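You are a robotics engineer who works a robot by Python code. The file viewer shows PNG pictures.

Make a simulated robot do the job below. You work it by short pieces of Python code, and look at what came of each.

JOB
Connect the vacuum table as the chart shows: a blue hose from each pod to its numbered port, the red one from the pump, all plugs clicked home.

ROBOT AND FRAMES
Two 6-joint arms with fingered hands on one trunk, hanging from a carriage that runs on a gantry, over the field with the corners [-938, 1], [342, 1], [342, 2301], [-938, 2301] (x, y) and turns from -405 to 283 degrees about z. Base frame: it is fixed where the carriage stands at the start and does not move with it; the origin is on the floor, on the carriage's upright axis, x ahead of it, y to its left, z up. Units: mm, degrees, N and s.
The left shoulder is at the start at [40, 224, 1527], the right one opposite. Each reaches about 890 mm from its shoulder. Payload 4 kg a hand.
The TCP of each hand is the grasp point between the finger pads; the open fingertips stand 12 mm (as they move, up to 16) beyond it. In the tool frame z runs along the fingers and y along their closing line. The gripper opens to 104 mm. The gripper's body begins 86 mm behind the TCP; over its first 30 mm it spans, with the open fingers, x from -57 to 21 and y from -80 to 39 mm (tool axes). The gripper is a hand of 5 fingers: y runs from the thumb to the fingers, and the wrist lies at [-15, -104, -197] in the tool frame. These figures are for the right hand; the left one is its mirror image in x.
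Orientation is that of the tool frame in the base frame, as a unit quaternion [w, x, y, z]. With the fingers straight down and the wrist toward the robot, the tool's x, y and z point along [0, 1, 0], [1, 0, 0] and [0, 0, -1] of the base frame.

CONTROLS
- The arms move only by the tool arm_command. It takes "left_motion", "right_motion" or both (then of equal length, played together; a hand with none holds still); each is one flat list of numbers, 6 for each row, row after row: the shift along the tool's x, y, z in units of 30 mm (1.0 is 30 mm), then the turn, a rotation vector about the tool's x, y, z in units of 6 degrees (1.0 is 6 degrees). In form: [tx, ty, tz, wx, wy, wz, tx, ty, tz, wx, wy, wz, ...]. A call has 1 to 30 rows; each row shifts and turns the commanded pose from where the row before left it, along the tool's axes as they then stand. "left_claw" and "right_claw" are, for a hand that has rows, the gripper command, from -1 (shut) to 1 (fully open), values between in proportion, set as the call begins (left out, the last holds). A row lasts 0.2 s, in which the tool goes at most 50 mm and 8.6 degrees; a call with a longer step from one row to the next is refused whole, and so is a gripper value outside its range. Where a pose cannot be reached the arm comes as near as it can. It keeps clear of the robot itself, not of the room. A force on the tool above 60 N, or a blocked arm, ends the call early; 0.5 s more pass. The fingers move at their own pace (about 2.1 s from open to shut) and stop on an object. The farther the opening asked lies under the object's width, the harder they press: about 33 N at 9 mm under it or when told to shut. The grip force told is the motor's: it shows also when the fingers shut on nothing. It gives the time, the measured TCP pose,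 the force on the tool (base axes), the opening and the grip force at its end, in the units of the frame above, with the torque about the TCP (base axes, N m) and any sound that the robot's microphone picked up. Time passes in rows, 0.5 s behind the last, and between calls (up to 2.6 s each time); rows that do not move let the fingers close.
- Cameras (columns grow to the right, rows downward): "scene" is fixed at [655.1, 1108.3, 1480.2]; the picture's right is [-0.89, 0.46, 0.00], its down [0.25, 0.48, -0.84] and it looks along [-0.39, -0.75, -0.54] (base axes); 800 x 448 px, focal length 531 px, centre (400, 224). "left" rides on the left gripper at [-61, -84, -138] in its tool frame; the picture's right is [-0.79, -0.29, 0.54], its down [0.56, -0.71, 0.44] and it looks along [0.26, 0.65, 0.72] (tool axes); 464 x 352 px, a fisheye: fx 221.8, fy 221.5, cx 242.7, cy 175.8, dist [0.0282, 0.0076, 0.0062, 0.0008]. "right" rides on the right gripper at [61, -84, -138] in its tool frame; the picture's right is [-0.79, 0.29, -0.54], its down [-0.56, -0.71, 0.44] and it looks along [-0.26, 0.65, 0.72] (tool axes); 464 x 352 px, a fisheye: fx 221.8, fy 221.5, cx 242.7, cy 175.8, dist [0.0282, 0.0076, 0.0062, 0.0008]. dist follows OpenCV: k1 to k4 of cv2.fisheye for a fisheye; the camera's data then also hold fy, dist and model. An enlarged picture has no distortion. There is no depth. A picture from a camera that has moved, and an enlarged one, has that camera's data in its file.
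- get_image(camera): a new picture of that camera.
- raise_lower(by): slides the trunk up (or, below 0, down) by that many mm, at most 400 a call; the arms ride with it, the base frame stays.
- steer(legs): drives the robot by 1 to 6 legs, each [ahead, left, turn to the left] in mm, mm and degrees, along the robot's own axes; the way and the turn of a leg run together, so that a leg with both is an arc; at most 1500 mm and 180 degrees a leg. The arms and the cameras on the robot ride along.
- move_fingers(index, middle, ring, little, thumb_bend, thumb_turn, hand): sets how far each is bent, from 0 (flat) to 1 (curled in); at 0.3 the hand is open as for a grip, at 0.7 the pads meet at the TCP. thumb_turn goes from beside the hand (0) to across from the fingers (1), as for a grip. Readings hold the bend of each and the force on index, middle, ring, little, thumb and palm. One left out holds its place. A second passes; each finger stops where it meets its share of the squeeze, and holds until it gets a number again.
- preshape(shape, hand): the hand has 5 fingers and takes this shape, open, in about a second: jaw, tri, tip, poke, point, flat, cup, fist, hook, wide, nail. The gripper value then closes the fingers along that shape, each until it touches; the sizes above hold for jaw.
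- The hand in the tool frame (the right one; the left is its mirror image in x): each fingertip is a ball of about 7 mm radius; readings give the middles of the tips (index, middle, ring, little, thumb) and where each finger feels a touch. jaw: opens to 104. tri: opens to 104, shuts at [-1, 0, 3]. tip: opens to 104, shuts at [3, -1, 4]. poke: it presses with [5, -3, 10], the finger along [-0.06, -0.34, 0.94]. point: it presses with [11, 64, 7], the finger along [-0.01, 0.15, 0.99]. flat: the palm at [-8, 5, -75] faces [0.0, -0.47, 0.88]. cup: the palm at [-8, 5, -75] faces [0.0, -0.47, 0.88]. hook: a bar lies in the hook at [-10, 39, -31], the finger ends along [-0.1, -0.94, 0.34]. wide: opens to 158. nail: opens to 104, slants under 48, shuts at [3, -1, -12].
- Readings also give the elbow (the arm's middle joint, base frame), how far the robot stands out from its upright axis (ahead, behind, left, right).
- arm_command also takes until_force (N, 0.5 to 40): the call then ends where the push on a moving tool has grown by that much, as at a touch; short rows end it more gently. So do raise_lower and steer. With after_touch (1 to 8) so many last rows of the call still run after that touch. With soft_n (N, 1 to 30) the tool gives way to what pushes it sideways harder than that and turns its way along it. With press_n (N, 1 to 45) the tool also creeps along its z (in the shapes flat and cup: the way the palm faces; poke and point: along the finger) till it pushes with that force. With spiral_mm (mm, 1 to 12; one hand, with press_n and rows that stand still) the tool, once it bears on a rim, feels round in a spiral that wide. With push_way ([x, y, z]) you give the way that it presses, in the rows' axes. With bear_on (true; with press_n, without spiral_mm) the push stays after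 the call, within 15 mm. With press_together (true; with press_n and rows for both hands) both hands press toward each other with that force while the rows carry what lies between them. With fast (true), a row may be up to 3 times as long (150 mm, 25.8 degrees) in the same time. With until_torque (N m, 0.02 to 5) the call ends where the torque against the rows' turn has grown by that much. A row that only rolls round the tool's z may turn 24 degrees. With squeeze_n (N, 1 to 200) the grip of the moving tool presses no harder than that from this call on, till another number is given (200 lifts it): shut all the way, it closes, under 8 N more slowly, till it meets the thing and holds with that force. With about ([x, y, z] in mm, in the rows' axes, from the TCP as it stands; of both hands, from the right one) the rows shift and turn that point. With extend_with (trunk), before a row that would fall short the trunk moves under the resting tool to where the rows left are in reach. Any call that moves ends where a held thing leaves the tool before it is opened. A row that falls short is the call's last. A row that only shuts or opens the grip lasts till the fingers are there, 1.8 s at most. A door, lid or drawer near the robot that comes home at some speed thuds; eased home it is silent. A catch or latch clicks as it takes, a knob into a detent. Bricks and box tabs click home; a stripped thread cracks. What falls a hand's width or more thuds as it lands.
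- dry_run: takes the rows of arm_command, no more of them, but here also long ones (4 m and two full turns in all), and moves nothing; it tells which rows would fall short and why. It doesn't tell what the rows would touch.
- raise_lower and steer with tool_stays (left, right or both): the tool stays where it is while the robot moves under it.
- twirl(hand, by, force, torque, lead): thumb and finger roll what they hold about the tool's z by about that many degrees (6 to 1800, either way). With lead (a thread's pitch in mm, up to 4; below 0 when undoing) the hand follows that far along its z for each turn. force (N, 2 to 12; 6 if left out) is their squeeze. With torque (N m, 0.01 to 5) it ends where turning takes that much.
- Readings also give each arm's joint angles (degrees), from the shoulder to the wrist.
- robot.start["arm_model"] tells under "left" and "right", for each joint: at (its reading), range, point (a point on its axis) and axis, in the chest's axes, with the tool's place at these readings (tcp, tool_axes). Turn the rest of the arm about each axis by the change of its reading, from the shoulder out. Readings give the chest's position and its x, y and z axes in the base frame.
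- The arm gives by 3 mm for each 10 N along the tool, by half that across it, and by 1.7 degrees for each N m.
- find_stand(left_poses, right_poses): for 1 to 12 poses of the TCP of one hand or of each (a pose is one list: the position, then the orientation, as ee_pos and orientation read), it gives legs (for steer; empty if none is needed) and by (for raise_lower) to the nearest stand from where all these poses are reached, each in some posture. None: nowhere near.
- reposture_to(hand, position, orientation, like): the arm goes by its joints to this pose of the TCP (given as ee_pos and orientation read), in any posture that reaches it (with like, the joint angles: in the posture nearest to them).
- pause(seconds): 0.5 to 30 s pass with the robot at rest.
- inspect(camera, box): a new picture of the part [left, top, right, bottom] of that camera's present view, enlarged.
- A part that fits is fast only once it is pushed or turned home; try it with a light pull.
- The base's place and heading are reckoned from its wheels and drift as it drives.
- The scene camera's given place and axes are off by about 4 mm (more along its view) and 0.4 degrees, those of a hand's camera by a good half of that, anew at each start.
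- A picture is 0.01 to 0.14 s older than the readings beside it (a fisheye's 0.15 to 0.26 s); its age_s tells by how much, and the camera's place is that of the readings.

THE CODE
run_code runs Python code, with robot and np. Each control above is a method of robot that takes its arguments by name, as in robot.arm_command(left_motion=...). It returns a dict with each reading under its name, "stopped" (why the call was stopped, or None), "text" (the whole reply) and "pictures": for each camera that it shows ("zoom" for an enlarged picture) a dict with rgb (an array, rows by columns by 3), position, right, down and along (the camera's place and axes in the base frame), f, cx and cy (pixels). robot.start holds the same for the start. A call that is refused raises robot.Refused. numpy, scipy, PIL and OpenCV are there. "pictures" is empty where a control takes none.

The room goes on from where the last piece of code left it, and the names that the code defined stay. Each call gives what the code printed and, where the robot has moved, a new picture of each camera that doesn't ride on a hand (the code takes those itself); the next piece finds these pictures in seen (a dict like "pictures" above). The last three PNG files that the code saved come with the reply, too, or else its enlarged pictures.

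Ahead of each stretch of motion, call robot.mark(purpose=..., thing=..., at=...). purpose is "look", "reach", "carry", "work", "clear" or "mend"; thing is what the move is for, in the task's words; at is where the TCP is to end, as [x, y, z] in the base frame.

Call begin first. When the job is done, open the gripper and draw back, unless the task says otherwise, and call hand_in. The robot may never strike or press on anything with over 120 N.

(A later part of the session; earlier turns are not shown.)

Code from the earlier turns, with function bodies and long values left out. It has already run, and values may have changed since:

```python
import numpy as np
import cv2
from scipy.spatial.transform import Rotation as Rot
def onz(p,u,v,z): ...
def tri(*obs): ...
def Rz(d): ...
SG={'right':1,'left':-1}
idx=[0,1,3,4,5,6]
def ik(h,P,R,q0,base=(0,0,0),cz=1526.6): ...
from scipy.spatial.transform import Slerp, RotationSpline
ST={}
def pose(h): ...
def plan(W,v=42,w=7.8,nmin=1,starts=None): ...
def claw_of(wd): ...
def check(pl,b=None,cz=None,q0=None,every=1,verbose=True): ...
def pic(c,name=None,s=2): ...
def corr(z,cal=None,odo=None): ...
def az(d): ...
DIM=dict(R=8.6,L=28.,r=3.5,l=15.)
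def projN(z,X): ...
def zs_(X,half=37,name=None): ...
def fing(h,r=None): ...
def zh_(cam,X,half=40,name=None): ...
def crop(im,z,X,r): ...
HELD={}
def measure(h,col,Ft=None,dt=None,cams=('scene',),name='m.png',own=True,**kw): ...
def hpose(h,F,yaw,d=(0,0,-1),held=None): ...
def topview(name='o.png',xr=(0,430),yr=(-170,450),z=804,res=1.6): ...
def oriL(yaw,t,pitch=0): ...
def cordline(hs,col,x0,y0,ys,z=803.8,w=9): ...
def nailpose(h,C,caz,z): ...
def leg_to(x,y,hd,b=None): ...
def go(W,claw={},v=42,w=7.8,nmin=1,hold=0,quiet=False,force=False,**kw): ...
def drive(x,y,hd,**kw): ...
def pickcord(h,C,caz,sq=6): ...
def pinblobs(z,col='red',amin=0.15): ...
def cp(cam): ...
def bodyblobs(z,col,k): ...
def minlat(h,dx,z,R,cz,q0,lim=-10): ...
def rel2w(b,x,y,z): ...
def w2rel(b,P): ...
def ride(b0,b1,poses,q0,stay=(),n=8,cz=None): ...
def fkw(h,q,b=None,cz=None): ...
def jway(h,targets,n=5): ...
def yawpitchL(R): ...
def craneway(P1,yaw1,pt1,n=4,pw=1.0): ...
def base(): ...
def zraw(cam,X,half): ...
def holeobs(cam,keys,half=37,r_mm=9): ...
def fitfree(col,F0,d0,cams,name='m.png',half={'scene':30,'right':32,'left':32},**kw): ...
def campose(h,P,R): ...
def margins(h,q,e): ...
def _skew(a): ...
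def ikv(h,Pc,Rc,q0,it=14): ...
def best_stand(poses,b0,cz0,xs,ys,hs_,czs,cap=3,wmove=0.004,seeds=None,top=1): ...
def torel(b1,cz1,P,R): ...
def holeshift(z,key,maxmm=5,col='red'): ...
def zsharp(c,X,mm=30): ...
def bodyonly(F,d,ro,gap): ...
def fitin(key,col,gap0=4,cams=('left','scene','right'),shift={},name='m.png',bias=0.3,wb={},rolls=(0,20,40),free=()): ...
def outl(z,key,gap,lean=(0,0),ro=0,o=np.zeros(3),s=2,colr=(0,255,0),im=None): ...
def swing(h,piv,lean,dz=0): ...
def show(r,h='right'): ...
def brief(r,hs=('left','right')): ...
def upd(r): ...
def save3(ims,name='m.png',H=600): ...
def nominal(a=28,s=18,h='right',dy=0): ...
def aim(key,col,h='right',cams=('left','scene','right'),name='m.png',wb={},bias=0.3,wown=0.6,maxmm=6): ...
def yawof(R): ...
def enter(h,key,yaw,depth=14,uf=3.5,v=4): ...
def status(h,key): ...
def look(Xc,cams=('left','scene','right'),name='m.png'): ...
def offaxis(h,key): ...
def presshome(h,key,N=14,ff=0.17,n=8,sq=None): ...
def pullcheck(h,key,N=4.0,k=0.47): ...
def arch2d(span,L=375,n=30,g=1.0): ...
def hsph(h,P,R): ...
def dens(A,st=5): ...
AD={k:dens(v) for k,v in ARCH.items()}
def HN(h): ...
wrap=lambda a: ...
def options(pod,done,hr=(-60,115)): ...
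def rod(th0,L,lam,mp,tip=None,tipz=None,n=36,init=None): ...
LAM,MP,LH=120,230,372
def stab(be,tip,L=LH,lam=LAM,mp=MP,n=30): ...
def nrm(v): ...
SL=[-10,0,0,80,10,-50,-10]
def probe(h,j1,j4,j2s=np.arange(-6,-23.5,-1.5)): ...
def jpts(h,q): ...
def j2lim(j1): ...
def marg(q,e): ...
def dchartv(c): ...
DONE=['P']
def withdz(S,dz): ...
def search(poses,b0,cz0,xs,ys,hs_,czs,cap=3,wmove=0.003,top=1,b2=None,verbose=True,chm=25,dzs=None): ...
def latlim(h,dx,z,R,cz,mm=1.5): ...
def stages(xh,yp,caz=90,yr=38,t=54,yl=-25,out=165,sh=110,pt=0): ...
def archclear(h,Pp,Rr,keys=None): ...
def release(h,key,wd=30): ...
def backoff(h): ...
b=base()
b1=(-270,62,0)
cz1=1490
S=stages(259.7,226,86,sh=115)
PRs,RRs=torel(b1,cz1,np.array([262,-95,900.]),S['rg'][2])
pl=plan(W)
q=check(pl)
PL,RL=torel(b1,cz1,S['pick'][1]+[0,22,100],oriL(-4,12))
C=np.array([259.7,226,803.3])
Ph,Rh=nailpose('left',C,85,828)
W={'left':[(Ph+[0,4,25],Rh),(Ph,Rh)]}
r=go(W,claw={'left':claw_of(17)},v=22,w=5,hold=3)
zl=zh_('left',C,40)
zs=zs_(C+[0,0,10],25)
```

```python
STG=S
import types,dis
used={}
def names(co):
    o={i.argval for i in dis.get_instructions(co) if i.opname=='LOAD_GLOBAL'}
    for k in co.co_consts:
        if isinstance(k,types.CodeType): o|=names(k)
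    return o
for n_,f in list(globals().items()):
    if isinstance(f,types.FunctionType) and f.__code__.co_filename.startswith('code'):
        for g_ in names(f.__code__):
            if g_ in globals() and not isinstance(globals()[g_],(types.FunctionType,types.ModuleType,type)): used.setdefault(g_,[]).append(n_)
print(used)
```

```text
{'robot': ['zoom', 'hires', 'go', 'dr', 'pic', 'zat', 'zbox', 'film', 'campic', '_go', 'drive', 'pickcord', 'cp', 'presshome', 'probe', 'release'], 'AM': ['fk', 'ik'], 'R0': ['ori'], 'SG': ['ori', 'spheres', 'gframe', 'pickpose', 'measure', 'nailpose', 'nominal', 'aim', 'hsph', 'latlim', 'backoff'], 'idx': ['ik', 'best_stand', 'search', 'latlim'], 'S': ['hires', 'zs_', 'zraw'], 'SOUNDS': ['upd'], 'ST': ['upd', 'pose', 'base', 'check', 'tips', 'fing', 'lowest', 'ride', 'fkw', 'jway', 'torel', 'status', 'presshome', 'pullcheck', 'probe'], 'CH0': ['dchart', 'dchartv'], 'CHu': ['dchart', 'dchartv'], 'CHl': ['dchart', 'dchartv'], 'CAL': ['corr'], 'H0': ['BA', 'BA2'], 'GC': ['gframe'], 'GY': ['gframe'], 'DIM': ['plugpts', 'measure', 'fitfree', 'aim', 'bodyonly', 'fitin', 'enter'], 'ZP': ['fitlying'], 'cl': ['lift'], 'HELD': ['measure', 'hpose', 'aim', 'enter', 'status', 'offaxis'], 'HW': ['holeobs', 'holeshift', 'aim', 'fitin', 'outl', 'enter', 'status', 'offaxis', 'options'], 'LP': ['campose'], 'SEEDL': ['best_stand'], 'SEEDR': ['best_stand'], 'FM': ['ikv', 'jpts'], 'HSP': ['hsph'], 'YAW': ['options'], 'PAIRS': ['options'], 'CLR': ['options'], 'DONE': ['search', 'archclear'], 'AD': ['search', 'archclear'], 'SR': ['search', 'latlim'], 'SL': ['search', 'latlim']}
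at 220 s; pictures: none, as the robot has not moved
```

```python
S=robot.get_image(camera='scene')['pictures']['scene']
def drawcord(z,C,caz,h=None):
    im=z['rgb'].copy(); q=((projN(z,np.array([C-az(caz)*25,C+az(caz)*25]))-.5)*16).astype(np.int32); cv2.polylines(im,[q],False,(0,255,0),1,cv2.LINE_AA,4)
    if h:
        p,R=pose(h); T=np.array(ST[h+'_fingertips'])[[0,4]]
        for t in T: cv2.circle(im,tuple(int(v) for v in projN(z,p+R@t)),3,(255,255,0),-1)
    return im
def cordcheck(C,caz,h='left'):
    zl=zh_(h,C,44); zs=zs_(C+[0,0,10],25); save3([drawcord(zl,C,caz,h),drawcord(zs,C,caz,h)],'m.png',464)
    c=cordline(zl,'blue',C[0],C[1],C[1]-np.array([5,10,15,20,25.]),z=803.3,w=7); k=np.polyfit(c[:,1],c[:,0],1); p,R=pose(h); T=p+np.array(ST[h+'_fingertips'])[[0,4]]@R.T
    print('cord by hand camera',c[:,0],'width',c[:,2],'at pinch x %.1f az %.0f'%(np.polyval(k,C[1]),90-np.degrees(np.arctan(k[0]))),'| tips middle',T.mean(0))
cordcheck(C,85)
```

```text
cord by hand camera [259.1 258.5 258.  257.4 256.9] width [6.2 6.2 6.3 6.2 6.2] at pinch x 259.7 az 84 | tips middle [258.3 227.6 839.8]
at 220 s; pictures: m.png
```

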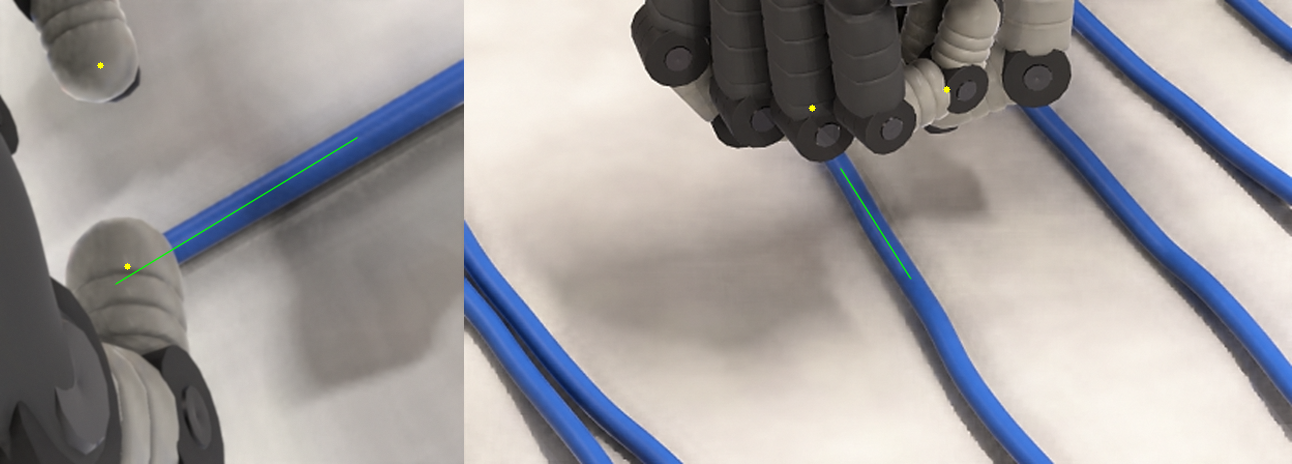

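```python
pickcord('left',C,85,sq=6)
zl=zh_('left',C,30); save3([zl['rgb'],zs_(C+[0,0,10],25)['rgb']],'m.png',464)
```

```text
5 rows, t 222.8
STOPPED: stopped in row 5 (left hand): the force on the tool changed by as much as was asked; the commanded pose now lies on the row's line, as far along as the tool got
left pos [261.4, 229.7, 794.9] F [0.8, -0.1, 0.7] M [0.01, 0.03, 0.01] w 17.1 g 0.0
left pos [262.2, 229.2, 795.0] F [-1.3, 0.4, 4.5] M [-0.02, -0.01, 0.05] w 0.0 g 5.1
left bend [0.75, 0.98, 1.0, 1.0, 0.53, 1.0] ff [0.8, 0.1, 0.0, 0.0, 3.1, 0.0] tips [-5.6, 4.3, -10.6] [-0.9, -10.5, -12.0] touch [[-6.0, 3.6, -4.0], None, None, None, [-4.7, -6.9, -3.9]]
at 225 s; pictures: scene, m.png
```

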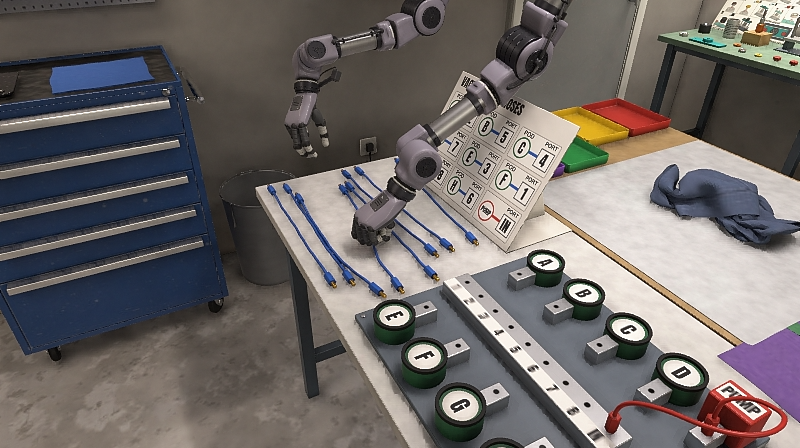

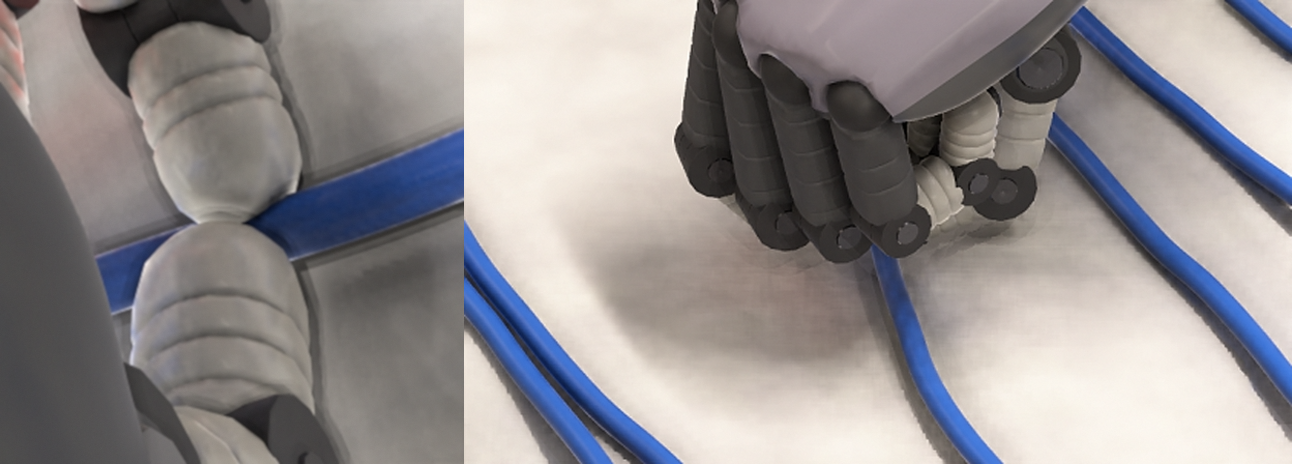

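```python
def liftway(caz,zt=962,sh=115,t=54,dx=0,n=8):
    p,R=pose('left'); u=az(caz); y0=yawof(R); out=[(p+[0,0,22],R)]
    for s in np.linspace(0,1,n+1)[2:]:
        out.append((np.r_[p[:2],p[2]+(zt-p[2])*s]-u*sh*s**2.6+az(caz-90)*dx*s**2,oriL(y0,t*np.clip((s-0.15)/0.85,0,1)**1.15)))
    return out
WL=liftway(86); pl=plan({'left':WL},v=18,w=5); check(pl)
robot.mark(purpose='carry',thing='blue hose for pod G and port 8',at=[float(x) for x in WL[-1][0]])
r=go({'left':WL},v=18,w=5,hold=2); fing('left',r)
a=pic('right','r.png'); a=pic('left','l.png')
```

```text
left ikerr 0.0 chart (40, 'elbow', 6) qend [ 10.  -3.   0.  78.  54. -56.  -5.] maxdq 8.0 j2min -9.0 j6 -56.0 -20.0
17 rows, t 228.5
left pos [253.6, 114.1, 960.6] F [-0.4, -0.6, -0.2] M [0.04, 0.01, 0.02] w 0.0 g 6.1
left bend [0.76, 1.0, 1.0, 1.0, 0.53, 1.0] ff [0.0, 0.0, 0.1, 0.0, 0.1, 0.0] tips [-5.6, 4.3, -10.6] [-0.9, -10.5, -12.0] touch None
at 229 s; pictures: scene, r.png, l.png
```

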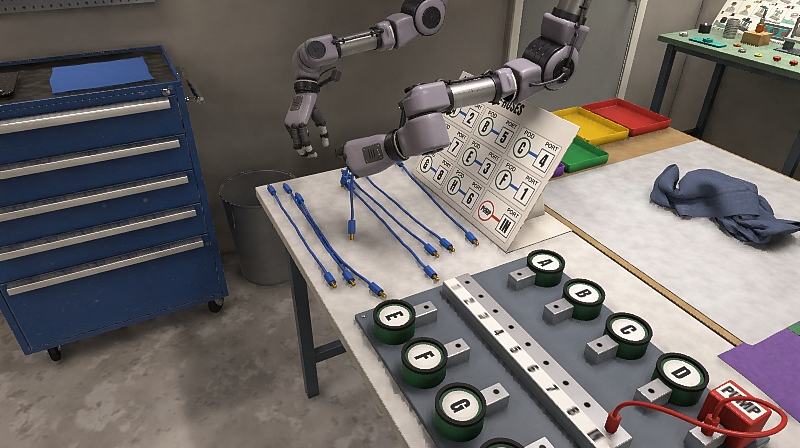

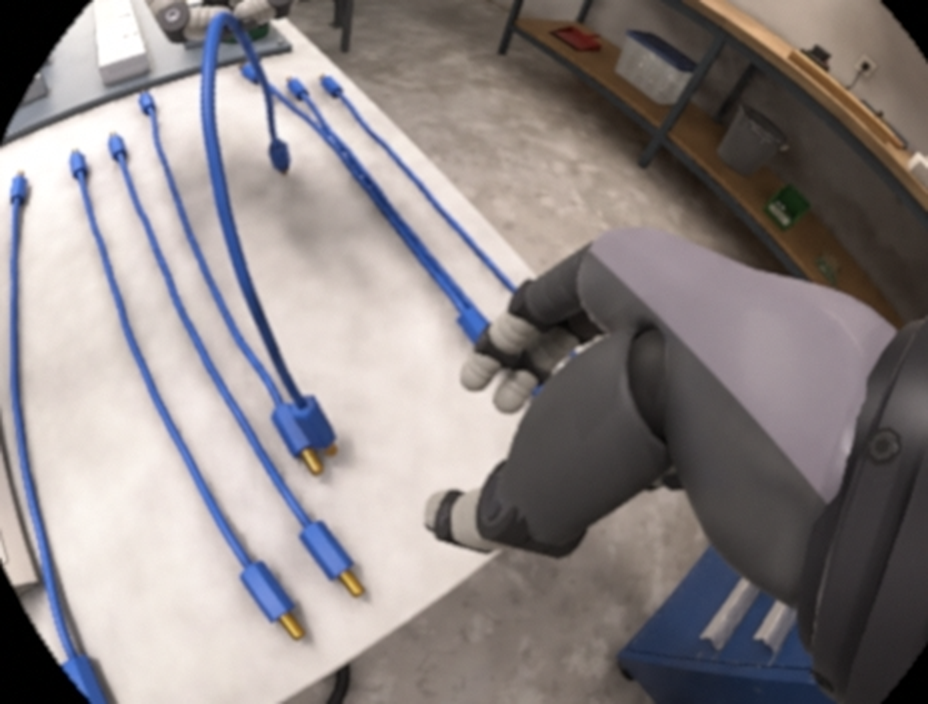

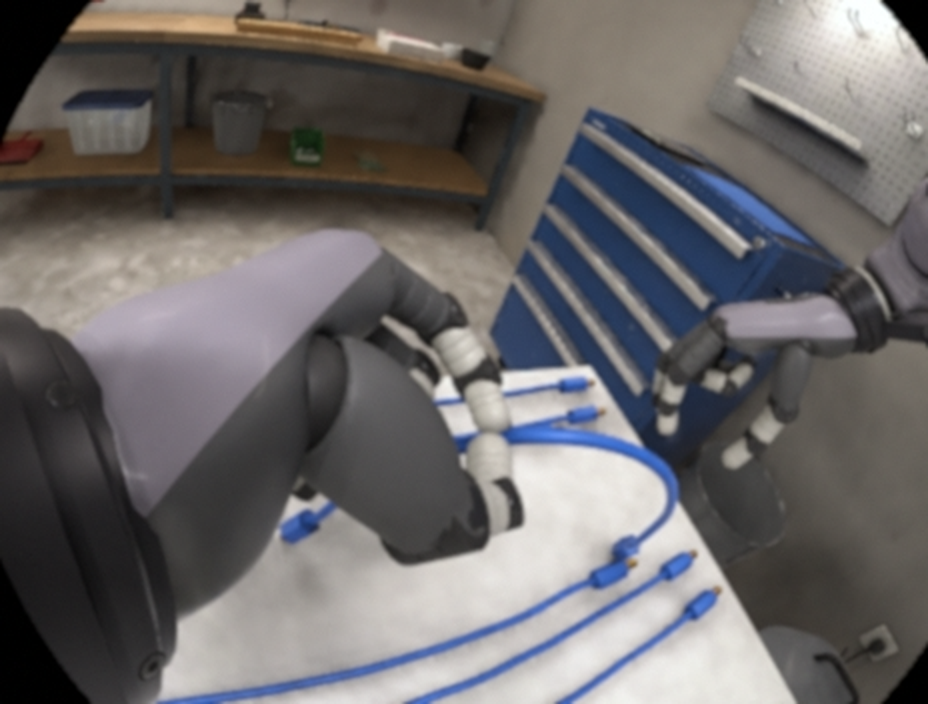

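```python
pr=cp('right'); T0=onz(pr,331/2,451/2,802); print(T0)
F,d,ro=fitfree('blue',T0+[0,4,14],[0,-0.25,-0.97],('left','right'),bias=0.8,wp=3,half={'left':20,'right':30})
Fr,dr_=F,d
pl_=cp('left'); T1,e_=tri((pr,286/2,172/2),(dict(corr(dict(S,cam='scene'))),352,240)); print(T1,e_)
F2,d2,ro2=fitfree('blue',T1+[0,-3,14],[0,0.2,-0.97],('left','scene','right'),name='a.png',bias=0.8,wp=3,half={'left':20,'right':20,'scene':22})
```

```text
[220.7 -44.  802. ]
F [219.6 -39.3 815.4] d [ 10. -41. -91.] tip [221.1 -45.5 801.6] roll -23 score 838
[296.2 194.6 800.7] [0.4, 0.4]
F [293.2 188.3 813.8] d [ 22.  35. -91.] tip [296.5 193.7 800. ] roll 65 score 1415
at 229 s; pictures: m.png, a.png
```

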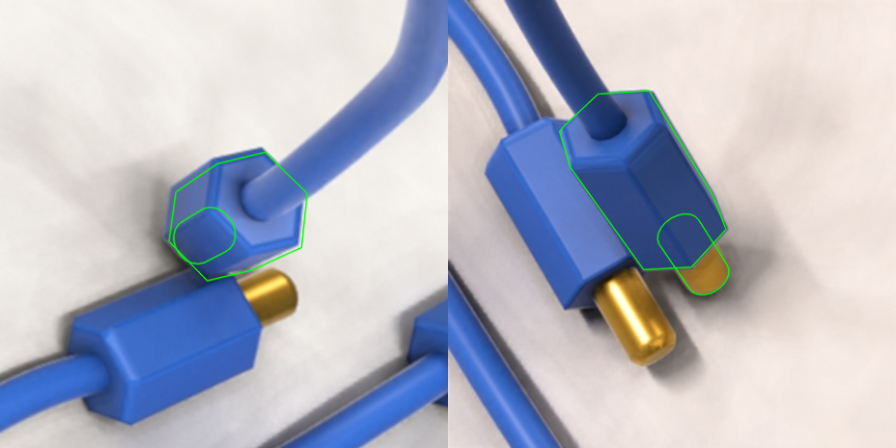

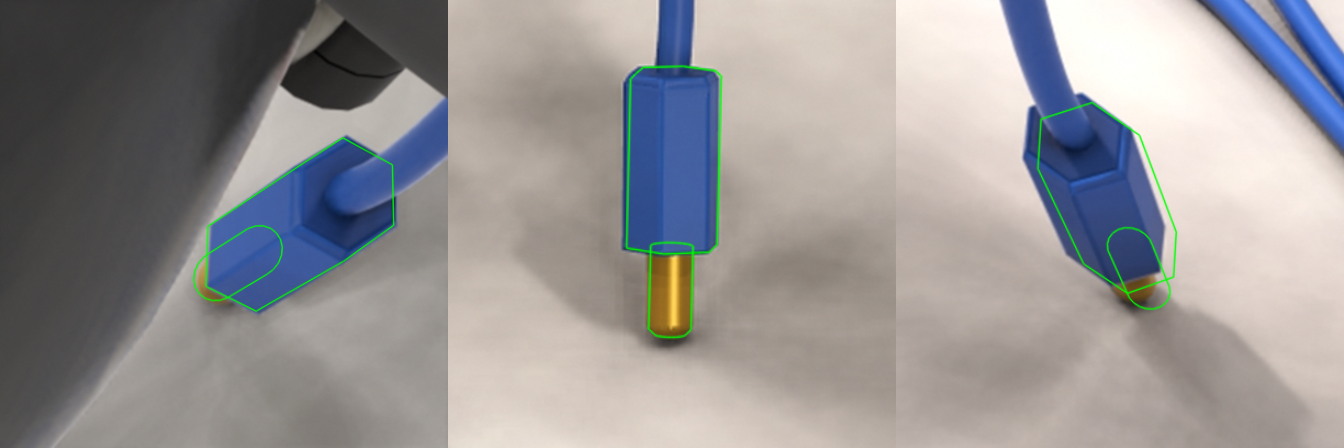

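```python
def graspway(h,F,d,yaw,a=27,s=19,back=40):
    Pg,Rg=hpose(h,F,yaw,d,held=nominal(a,s,h)); o=-SG[h]*Rg[:,0]; o=nrm([o[0],o[1],0])
    return [(Pg+o*back+[0,0,16],Rg),(Pg+o*back*0.45+[0,0,3],Rg),(Pg,Rg)]
WR=graspway('right',Fr,dr_,38); check(plan({'right':WR,'left':[pose('left')]},v=20,w=5)) if False else check(plan({'right':WR},v=20,w=5))
robot.mark(purpose='reach',thing='blue hose plug for pod G',at=[float(x) for x in WR[-1][0]])
r=go({'right':WR},claw={'right':claw_of(38)},v=18,w=5,hold=1)
def ingrip(h,F,d,cams,a=27,s=19):
    F,d,ro=fitfree('blue',F,d,cams,bias=0.6,wp=3,half={'left':30 if h=='left' else 22,'right':30 if h=='right' else 22,'scene':22}); p,R=pose(h); Fn,dn=nominal(a,s,h)
    G=F-d*s; print('grip point error in tool',R.T@(G-p)-(Fn-dn*s),'axis in tool',np.round(R.T@d*100),np.round(dn*100)); return F,d
Fr,dr_=ingrip('right',Fr,dr_,('left','right'))
```

```text
right ikerr 0.0 chart (88, 'fore', 8) qend [ 15. -14.   0.  59.   5. -52. -34.] maxdq 6.0 j2min -14.0 j6 -68.0 -52.0
Traceback (most recent call last):
  File "code140", line 7, in <module>
    r=go({'right':WR},claw={'right':claw_of(38)},v=18,w=5,hold=1)
  File "code45", line 8, in go
    if 'fall short' in t: raise RuntimeError('not moved: '+' '.join(l for l in t.split('\n') if 'fingertips' not in l))
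                          ^^^^^^^^^^^^^^^^^^^^^^^^^^^^^^^^^^^^^^^^^^^^^^^^^^^^^^^^^^^^^^^^^^^^^^^^^^^^^^^^^^^^^^^^^^^^^
RuntimeError: not moved: right hand would fall short: row 6, 7, 8 (row 6: the arm would meet the robot's body; short by 14.0 mm and 0.0 degrees; another posture of the arm reaches the last pose; with extend_with the robot looks for a place from which the rows are in reach)
at 229 s; pictures: scene
```

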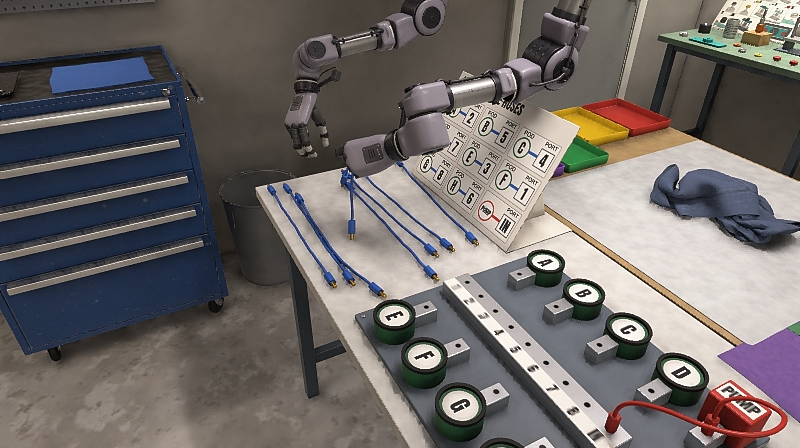

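```python
def mq(h,P,R,b=None,cz=None,seed=None):
    q,e,_=ik(h,P,R,seed if seed is not None else ST[h+'_joint angles'],b or base(),cz or ST['chest position'][2]); return round(float(marg(q[idx][None],np.array([e]))[0]),1)
for a_ in (27,33,38):
    print(a_,{y:mq('right',*hpose('right',Fr,y,dr_,held=nominal(a_,19))) for y in (20,30,38,46,54,62)})
print('dy',{dy:mq('right',*hpose('right',Fr,44,dr_,held=nominal(31,19,'right',dy))) for dy in (-10,-5,0,5,10)})
```

```text
27 {20: -5.2, 30: -3.9, 38: -2.6, 46: -1.4, 54: 0.2, 62: 2.1}
33 {20: -2.7, 30: -1.3, 38: 0.0, 46: 1.5, 54: 3.4, 62: 1.8}
38 {20: -0.5, 30: 1.0, 38: 2.3, 46: 4.1, 54: 3.7, 62: -7.0}
dy {-10: 2.4, -5: 1.1, 0: 0.1, 5: -0.5, 10: -0.6}
at 229 s; pictures: none, as the robot has not moved
```

```python
def graspway(h,F,d,yaw,a=27,s=19,dy=0,back=40):
    Pg,Rg=hpose(h,F,yaw,d,held=nominal(a,s,h,dy)); o=-SG[h]*Rg[:,0]; o=nrm([o[0],o[1],0])
    return [(Pg+o*back+[0,0,16],Rg),(Pg+o*back*0.45+[0,0,3],Rg),(Pg,Rg)]
def ingrip(h,F,d,cams,a=27,s=19,dy=0):
    F,d,ro=fitfree('blue',F,d,cams,bias=0.6,wp=3,half={'left':30 if h=='left' else 22,'right':30 if h=='right' else 22,'scene':22}); p,R=pose(h); Fn,dn=nominal(a,s,h,dy)
    G=F-d*s; print('grip point error in tool',R.T@(G-p)-(Fn-dn*s),'axis in tool',np.round(R.T@d*100),np.round(dn*100)); return F,d
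WR=graspway('right',Fr,dr_,49,30,19,-5); check(plan({'right':WR},v=20,w=5))
r=go({'right':WR},claw={'right':claw_of(38)},v=18,w=5,hold=1)
Fr,dr_=ingrip('right',Fr,dr_,('left','right'),30,19,-5)
```

```text
right ikerr 0.0 chart (117, 'fore', 8) qend [ 20. -11.   0.  54.  18. -59. -47.] maxdq 5.0 j2min -11.0 j6 -68.0 -59.0
10 rows, t 230.9
right pos [216.8, -31.0, 837.5] F [0.6, -0.6, 0.7] M [0.0, -0.01, 0.03] w 38.3 g 0.1
F [218.5 -40.2 812.3] d [  8. -39. -92.] tip [219.7 -46.2 798.4] roll 32 score 622
grip point error in tool [-1.5 -0.5  4. ] axis in tool [-48. -10.  87.] [-50.  -9.  86.]
at 231 s; pictures: scene, m.png
```

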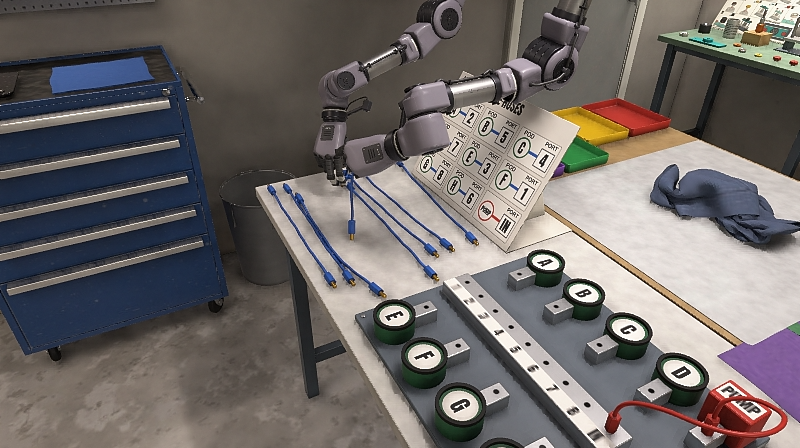

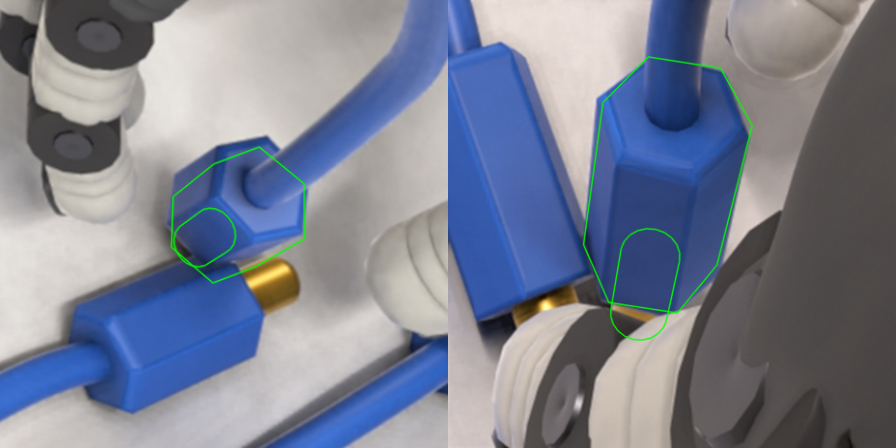

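```python
Fr=np.array([219.0,-39.8,814.3]); Pg,Rg=hpose('right',Fr,49,dr_,held=nominal(30,17,'right',-5))
r=go({'right':[(Pg,Rg)]},v=6,quiet=True)
r=upd(robot.arm_command(right_motion=[0.]*6*2,right_claw=-1,squeeze_n=12)); brief(r,['right']); fing('right',r)
HELD['right']=(*nominal(28,19,'right',-5),0)
F,d=measure('right','blue',cams=('left',),bias=0.3)
```

```text
right pos [217.9, -31.5, 834.7] F [-0.4, -0.5, 0.7] M [0.01, 0.01, 0.01] w 7.9 g 11.8
right bend [0.7, 0.67, 0.97, 0.98, 0.66, 1.0] ff [4.5, 6.5, 0.1, 0.0, 10.7, 0.0] tips [6.3, 7.2, 3.7] [0.9, -10.7, 1.9] touch [[3.0, 3.0, 2.8], [-9.1, 8.1, 4.1], None, None, [-0.8, -5.7, 1.1]]
right F [221.  -32.6 838.2] d [  5. -40. -91.] tip [221.7 -38.7 824.3] | tool F [-2.3  0.8 -4.2] d [-48. -12.  87.] a=29.0 roll -50 score 291
at 233 s; pictures: scene, m.png
```

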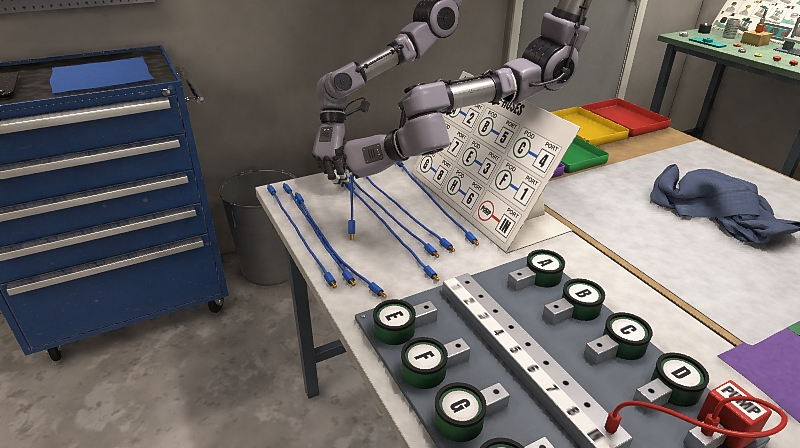

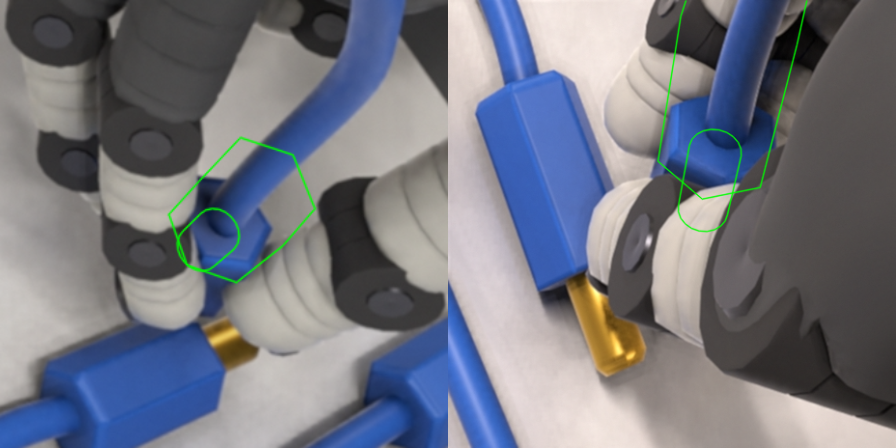

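```python
HELD['right']=(*nominal(22,20,'right',-5),0); T2=F2+d2*DIM['l']
for y_ in (-40,-55,-70):
    print('R',y_,{yw:mq('right',*hpose('right',[222,y_,1038],yw,[0,0,-1])) for yw in (15,25,35,45)})
for y_ in (150,130,110):
    print('L',y_,{yw:mq('left',*hpose('left',[280,y_,815],yw,nrm([0.06,0.2,-1]),held=nominal(27,17,'left',-5)),seed=SL) for yw in (-45,-35,-25,-15)})
for be in (0,10):
    P,e,T,x=rod(90-be,LH,LAM,MP)
    for tip in ((200,-268),(215,-262),(230,-255)):
        P,e,T_,_=rod(90-be,LH,LAM,MP,tip=np.array(tip,float),init=x); k=int(round(231/LH*36)); print(be,tip,stab(be,tip),'pinch point',P[k].round(),'slope',round(np.degrees(_[k])))
```

```text
R -40 {15: -2.5, 25: 1.8, 35: 5.0, 45: 5.6}
R -55 {15: 0.6, 25: 4.8, 35: 7.2, 45: 5.7}
R -70 {15: 3.8, 25: 7.9, 35: 7.3, 45: 5.8}
L 150 {-45: -10.6, -35: 2.9, -25: 6.0, -15: 2.8}
L 130 {-45: -11.5, -35: 2.4, -25: 4.3, -15: 0.9}
L 110 {-45: -12.9, -35: 1.6, -25: 2.6, -15: -0.9}
0 (200, -268) tilt 19  min eig 1.1e-03  thrust/normal -0.32  normal 110 mm of hose pinch point [141. -88.] slope -72
0 (215, -262) tilt 24  min eig 1.3e-03  thrust/normal -0.49  normal 102 mm of hose pinch point [144. -86.] slope -69
0 (230, -255) tilt 29  min eig 1.5e-03  thrust/normal -0.73  normal 93 mm of hose pinch point [147. -84.] slope -67
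10 (200, -268) tilt 16  min eig 9.5e-04  thrust/normal 0.01  normal 205 mm of hose pinch point [148. -86.] slope -72
10 (215, -262) tilt 21  min eig 1.0e-03  thrust/normal -0.01  normal 204 mm of hose pinch point [150. -84.] slope -70
10 (230, -255) tilt 26  min eig 1.1e-03  thrust/normal -0.05  normal 201 mm of hose pinch point [153. -82.] slope -67
at 233 s; pictures: none, as the robot has not moved
```

```python
p,R=pose('right'); Ph,Rh=hpose('right',[226,-45,1036],28,nrm([-0.04,-0.13,-1]))
WR=[(p+[2,-6,45],R),(p*0.4+Ph*0.6+[0,-14,0],Slerp([0,1],Rot.from_matrix([R,Rh]))(0.6).as_matrix()),(Ph,Rh)]; check(plan({'right':WR},v=26,w=5))
robot.mark(purpose='carry',thing='blue hose plug for pod G',at=[float(x) for x in Ph])
r=go({'right':WR},v=26,w=5,hold=1); fing('right',r)
a=pic('left','l.png'); a=pic('right','r.png')
```

```text
right ikerr 0.0 chart (76, 'wrist', 11) qend [ 11. -13.   0. 104.  16. -89. -19.] maxdq 7.0 j2min -13.0 j6 -89.0 -59.0
Traceback (most recent call last):
  File "code145", line 5, in <module>
    r=go({'right':WR},v=26,w=5,hold=1); fing('right',r)
  File "code45", line 8, in go
    if 'fall short' in t: raise RuntimeError('not moved: '+' '.join(l for l in t.split('\n') if 'fingertips' not in l))
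                          ^^^^^^^^^^^^^^^^^^^^^^^^^^^^^^^^^^^^^^^^^^^^^^^^^^^^^^^^^^^^^^^^^^^^^^^^^^^^^^^^^^^^^^^^^^^^^
RuntimeError: not moved: right hand would fall short: row 10, 11 (row 10: the arm would meet the robot's body; short by 16.0 mm and 1.0 degrees; another posture of the arm reaches the last pose; with extend_with the robot looks for a place from which the rows are in reach)
at 233 s; pictures: scene
```

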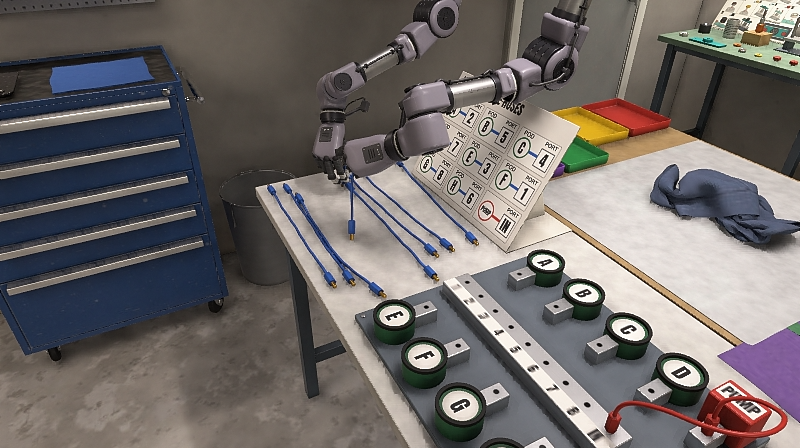

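```python
def slerp(R0_,R1_,s): return Slerp([0,1],Rot.from_matrix([R0_,R1_]))(s).as_matrix()
p,R=pose('right'); Ph,Rh=hpose('right',[226,-46,1034],29,[0,0,-1])
WR=[(p+[2,-6,45],R),(p*0.4+Ph*0.6+[0,-14,0],slerp(R,Rh,0.6)),(Ph,Rh)]; check(plan({'right':WR},v=26,w=5))
r=go({'right':WR},v=26,w=5,hold=1); fing('right',r)
a=pic('left','l.png'); a=pic('right','r.png')
```

```text
right ikerr 0.0 chart (107, 'fore', 3) qend [  9.  -6.   0. 105.  30. -84. -18.] maxdq 7.0 j2min -11.0 j6 -84.0 -59.0
12 rows, t 236.2
right pos [225.1, -44.6, 1056.3] F [0.7, 0.3, -1.2] M [-0.04, -0.02, 0.0] w 4.8 g 12.2
right bend [0.7, 0.67, 1.0, 1.0, 0.67, 1.0] ff [5.1, 7.0, 0.0, 0.0, 11.0, 0.0] tips [5.8, 6.1, 4.2] [-0.6, -10.4, 3.1] touch [[3.5, 4.3, 0.5], [-8.6, 6.5, 3.7], None, None, [-1.4, -5.4, 2.7]]
at 236 s; pictures: scene, l.png, r.png
```

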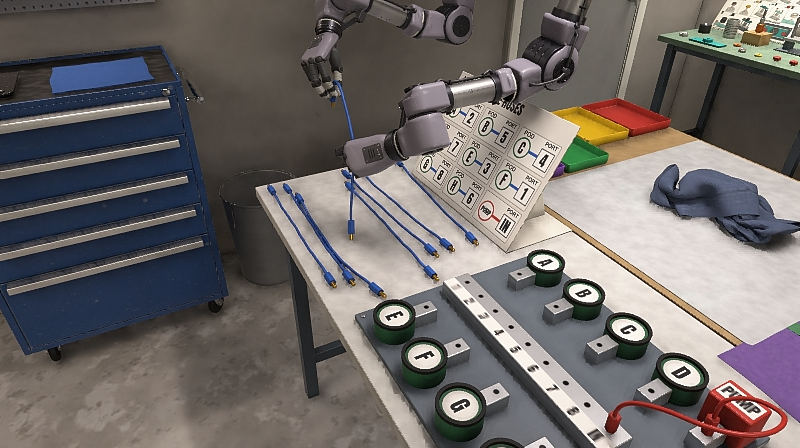

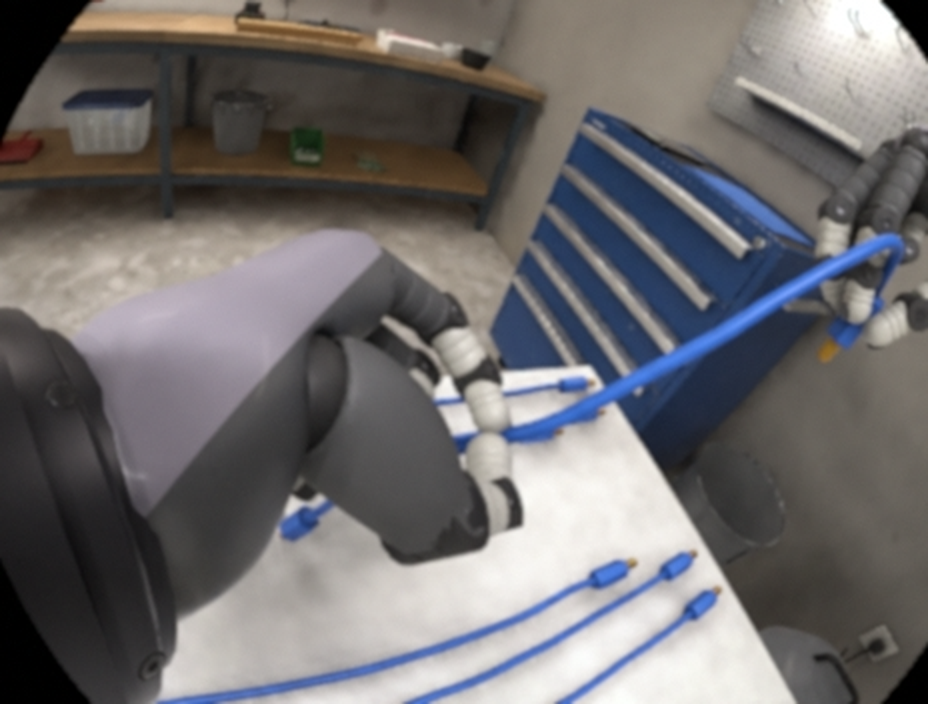

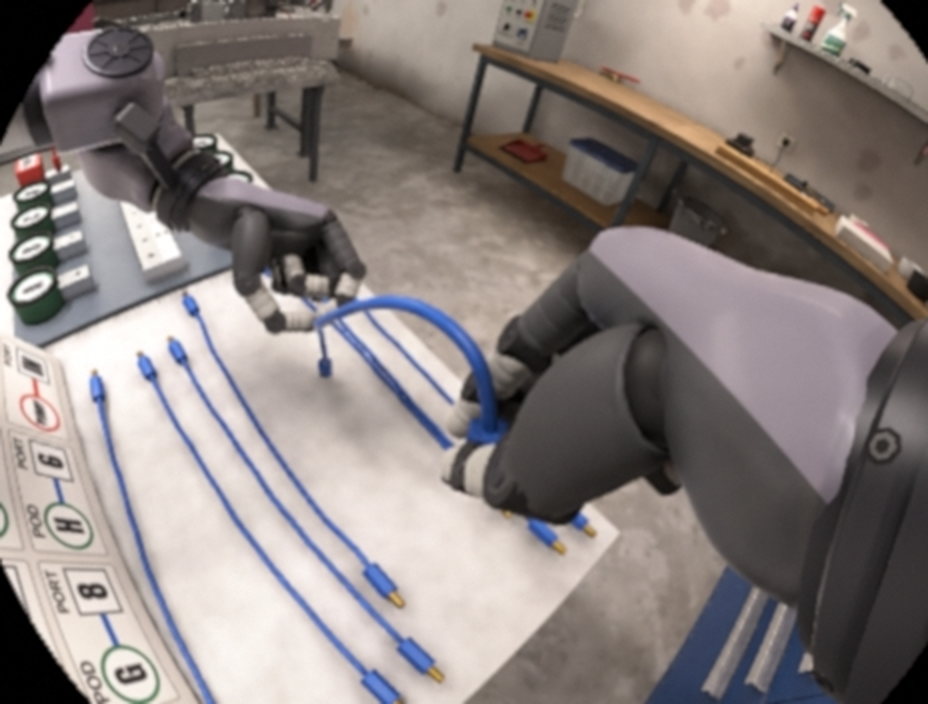

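```python
F,d=measure('right','blue',cams=('left','scene'),bias=0.3,name='a.png')
robot.mark(purpose='reach',thing='blue hose plug for port 8',at=[float(x) for x in F2-d2*20])
r=upd(robot.preshape(shape='tri',hand='left')); brief(r)
F2,d2,ro2=fitfree('blue',F2,d2,('left','scene','right'),bias=0.8,wp=3,half={'left':20,'right':16,'scene':22})
```

```text
right F [ 229.3  -52.7 1034.1] d [  3. -18. -98.] tip [ 229.8  -55.5 1019.1] | tool F [-16.6  -2.2  17.2] d [-52. -14.  84.] a=31.8 roll 23 score 606
left pos [253.6, 114.3, 960.5] F [-0.1, 1.4, -1.1] M [-0.02, 0.0, 0.01] w 91.2 g 0.0
right pos [225.3, -44.8, 1056.4] F [0.4, -0.4, -0.8] M [-0.02, 0.02, 0.01] w 4.7 g 11.5
F [347.7 199.1 490.5] d [ 65. -33. -69.] tip [357.5 194.  480.1] roll 36 score 0
at 238 s; pictures: scene, a.png, m.png
```

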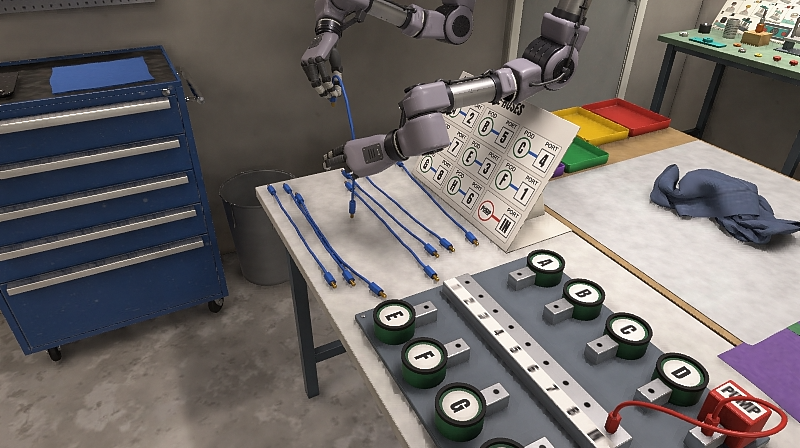

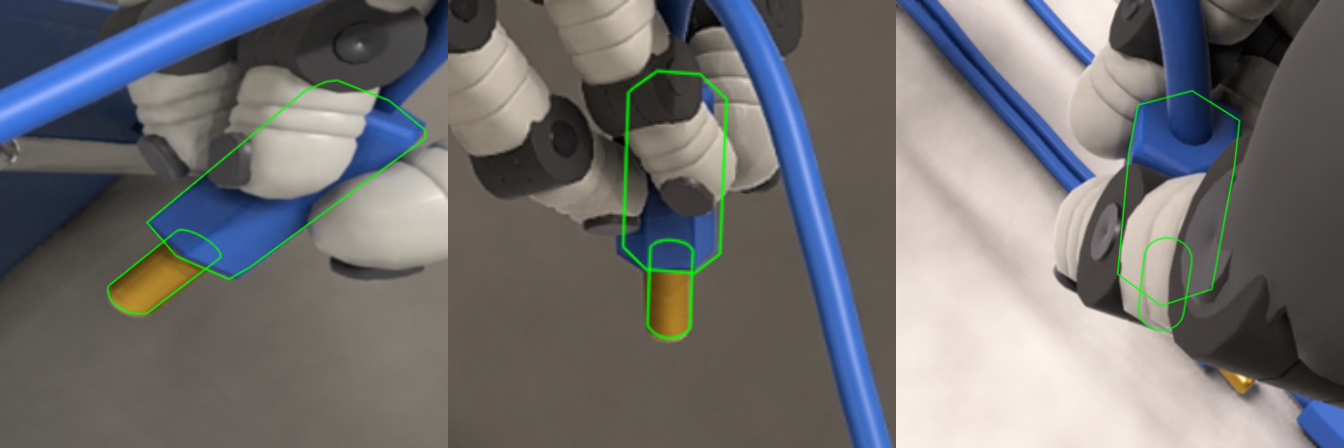

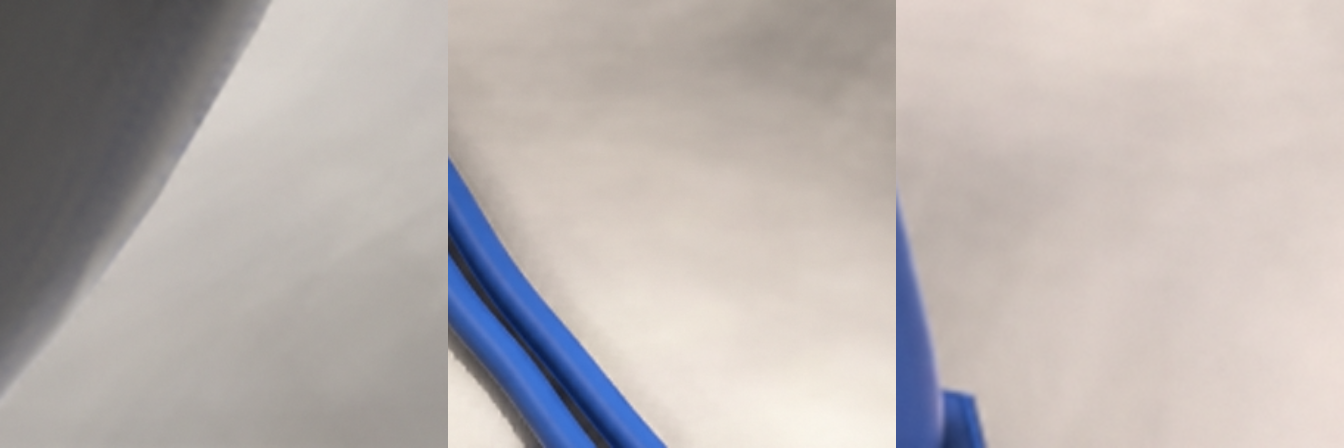

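```python
sc_=cp('scene'); T=onz(sc_,352.5,217,801); print(T)
save3([zs_(T+[0,0,20],25)['rgb'],zh_('left',T+[0,0,20],50)['rgb'],zh_('right',T+[0,0,20],40)['rgb']],'a.png',448)
F2,d2,ro2=fitfree('blue',T+[0,0,15],[0,0.05,-1],('left','scene','right'),bias=0.8,wp=3,half={'left':24,'right':20,'scene':22})
```

```text
[257.8 106.2 801. ]
F [257.  105.8 813.8] d [ 12.  -5. -99.] tip [258.8 105.1 798.7] roll 3 score 611
at 242 s; pictures: a.png, m.png
```

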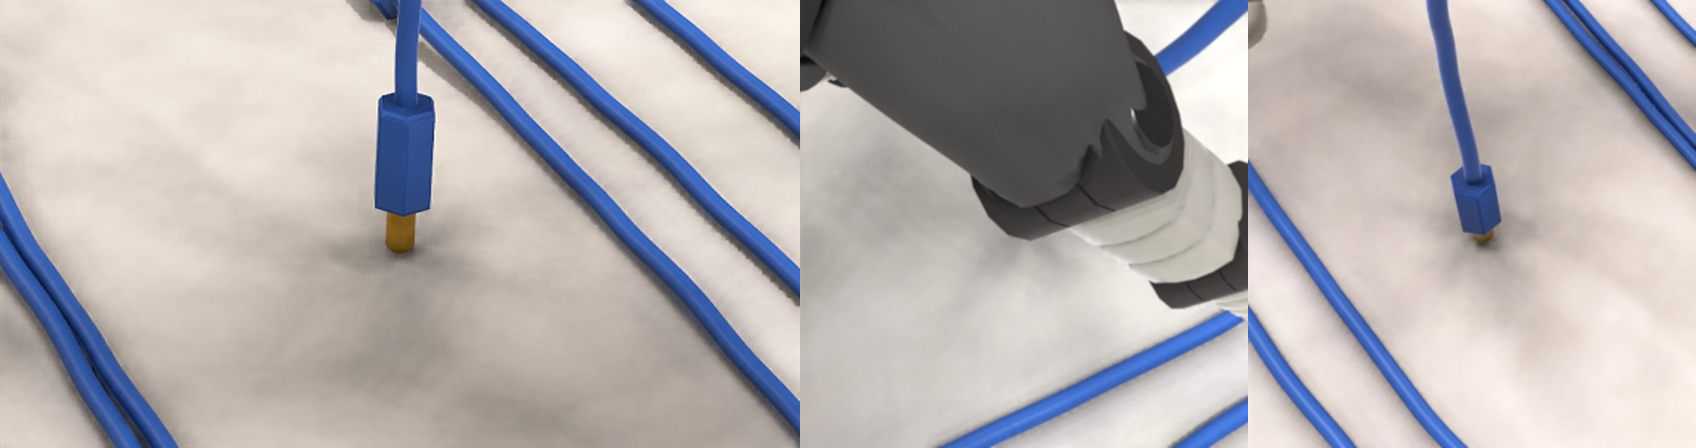

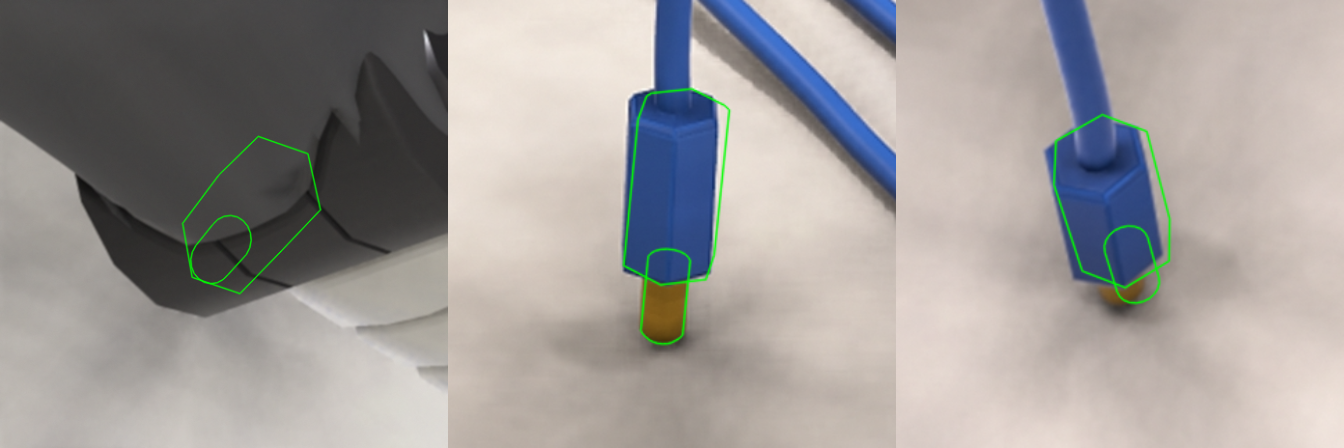

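```python
F2=np.array([257.2,106,815.]); d2=nrm([0.08,-0.02,-1])
print({y:mq('left',*hpose('left',F2,y,d2,held=nominal(27,17,'left',-4)),seed=SL) for y in (-40,-35,-30,-25,-20)})
p,R=pose('left'); G_=graspway('left',F2,d2,-29,27,17,-4,back=45)
WL=[(p+[10,38,-22],slerp(R,G_[0][1],0.25))]+G_; check(plan({'left':WL},v=22,w=5))
r=go({'left':WL},claw={'left':claw_of(38)},v=22,w=5,hold=1)
F2,d2=ingrip('left',F2,d2,('left','right'),27,17,-4)
```

```text
{-40: -5.6, -35: 1.7, -30: 4.5, -25: 6.0, -20: 4.9}
left ikerr 0.0 chart (40, 'elbow', 0) qend [ 26.  -6.   0.  39.  54. -45. -55.] maxdq 13.0 j2min -6.0 j6 -57.0 -45.0
13 rows, t 246.9
left pos [254.6, 108.3, 835.8] F [0.2, 0.2, -0.5] M [-0.03, 0.02, 0.0] w 38.4 g 0.1
F [254.8 106.2 814.8] d [   9.   -2. -100.] tip [256.1 106.  799.7] roll 50 score 752
grip point error in tool [-1.5 -1.4  1. ] axis in tool [46. -7. 88.] [45. -7. 89.]
at 247 s; pictures: scene, m.png
```

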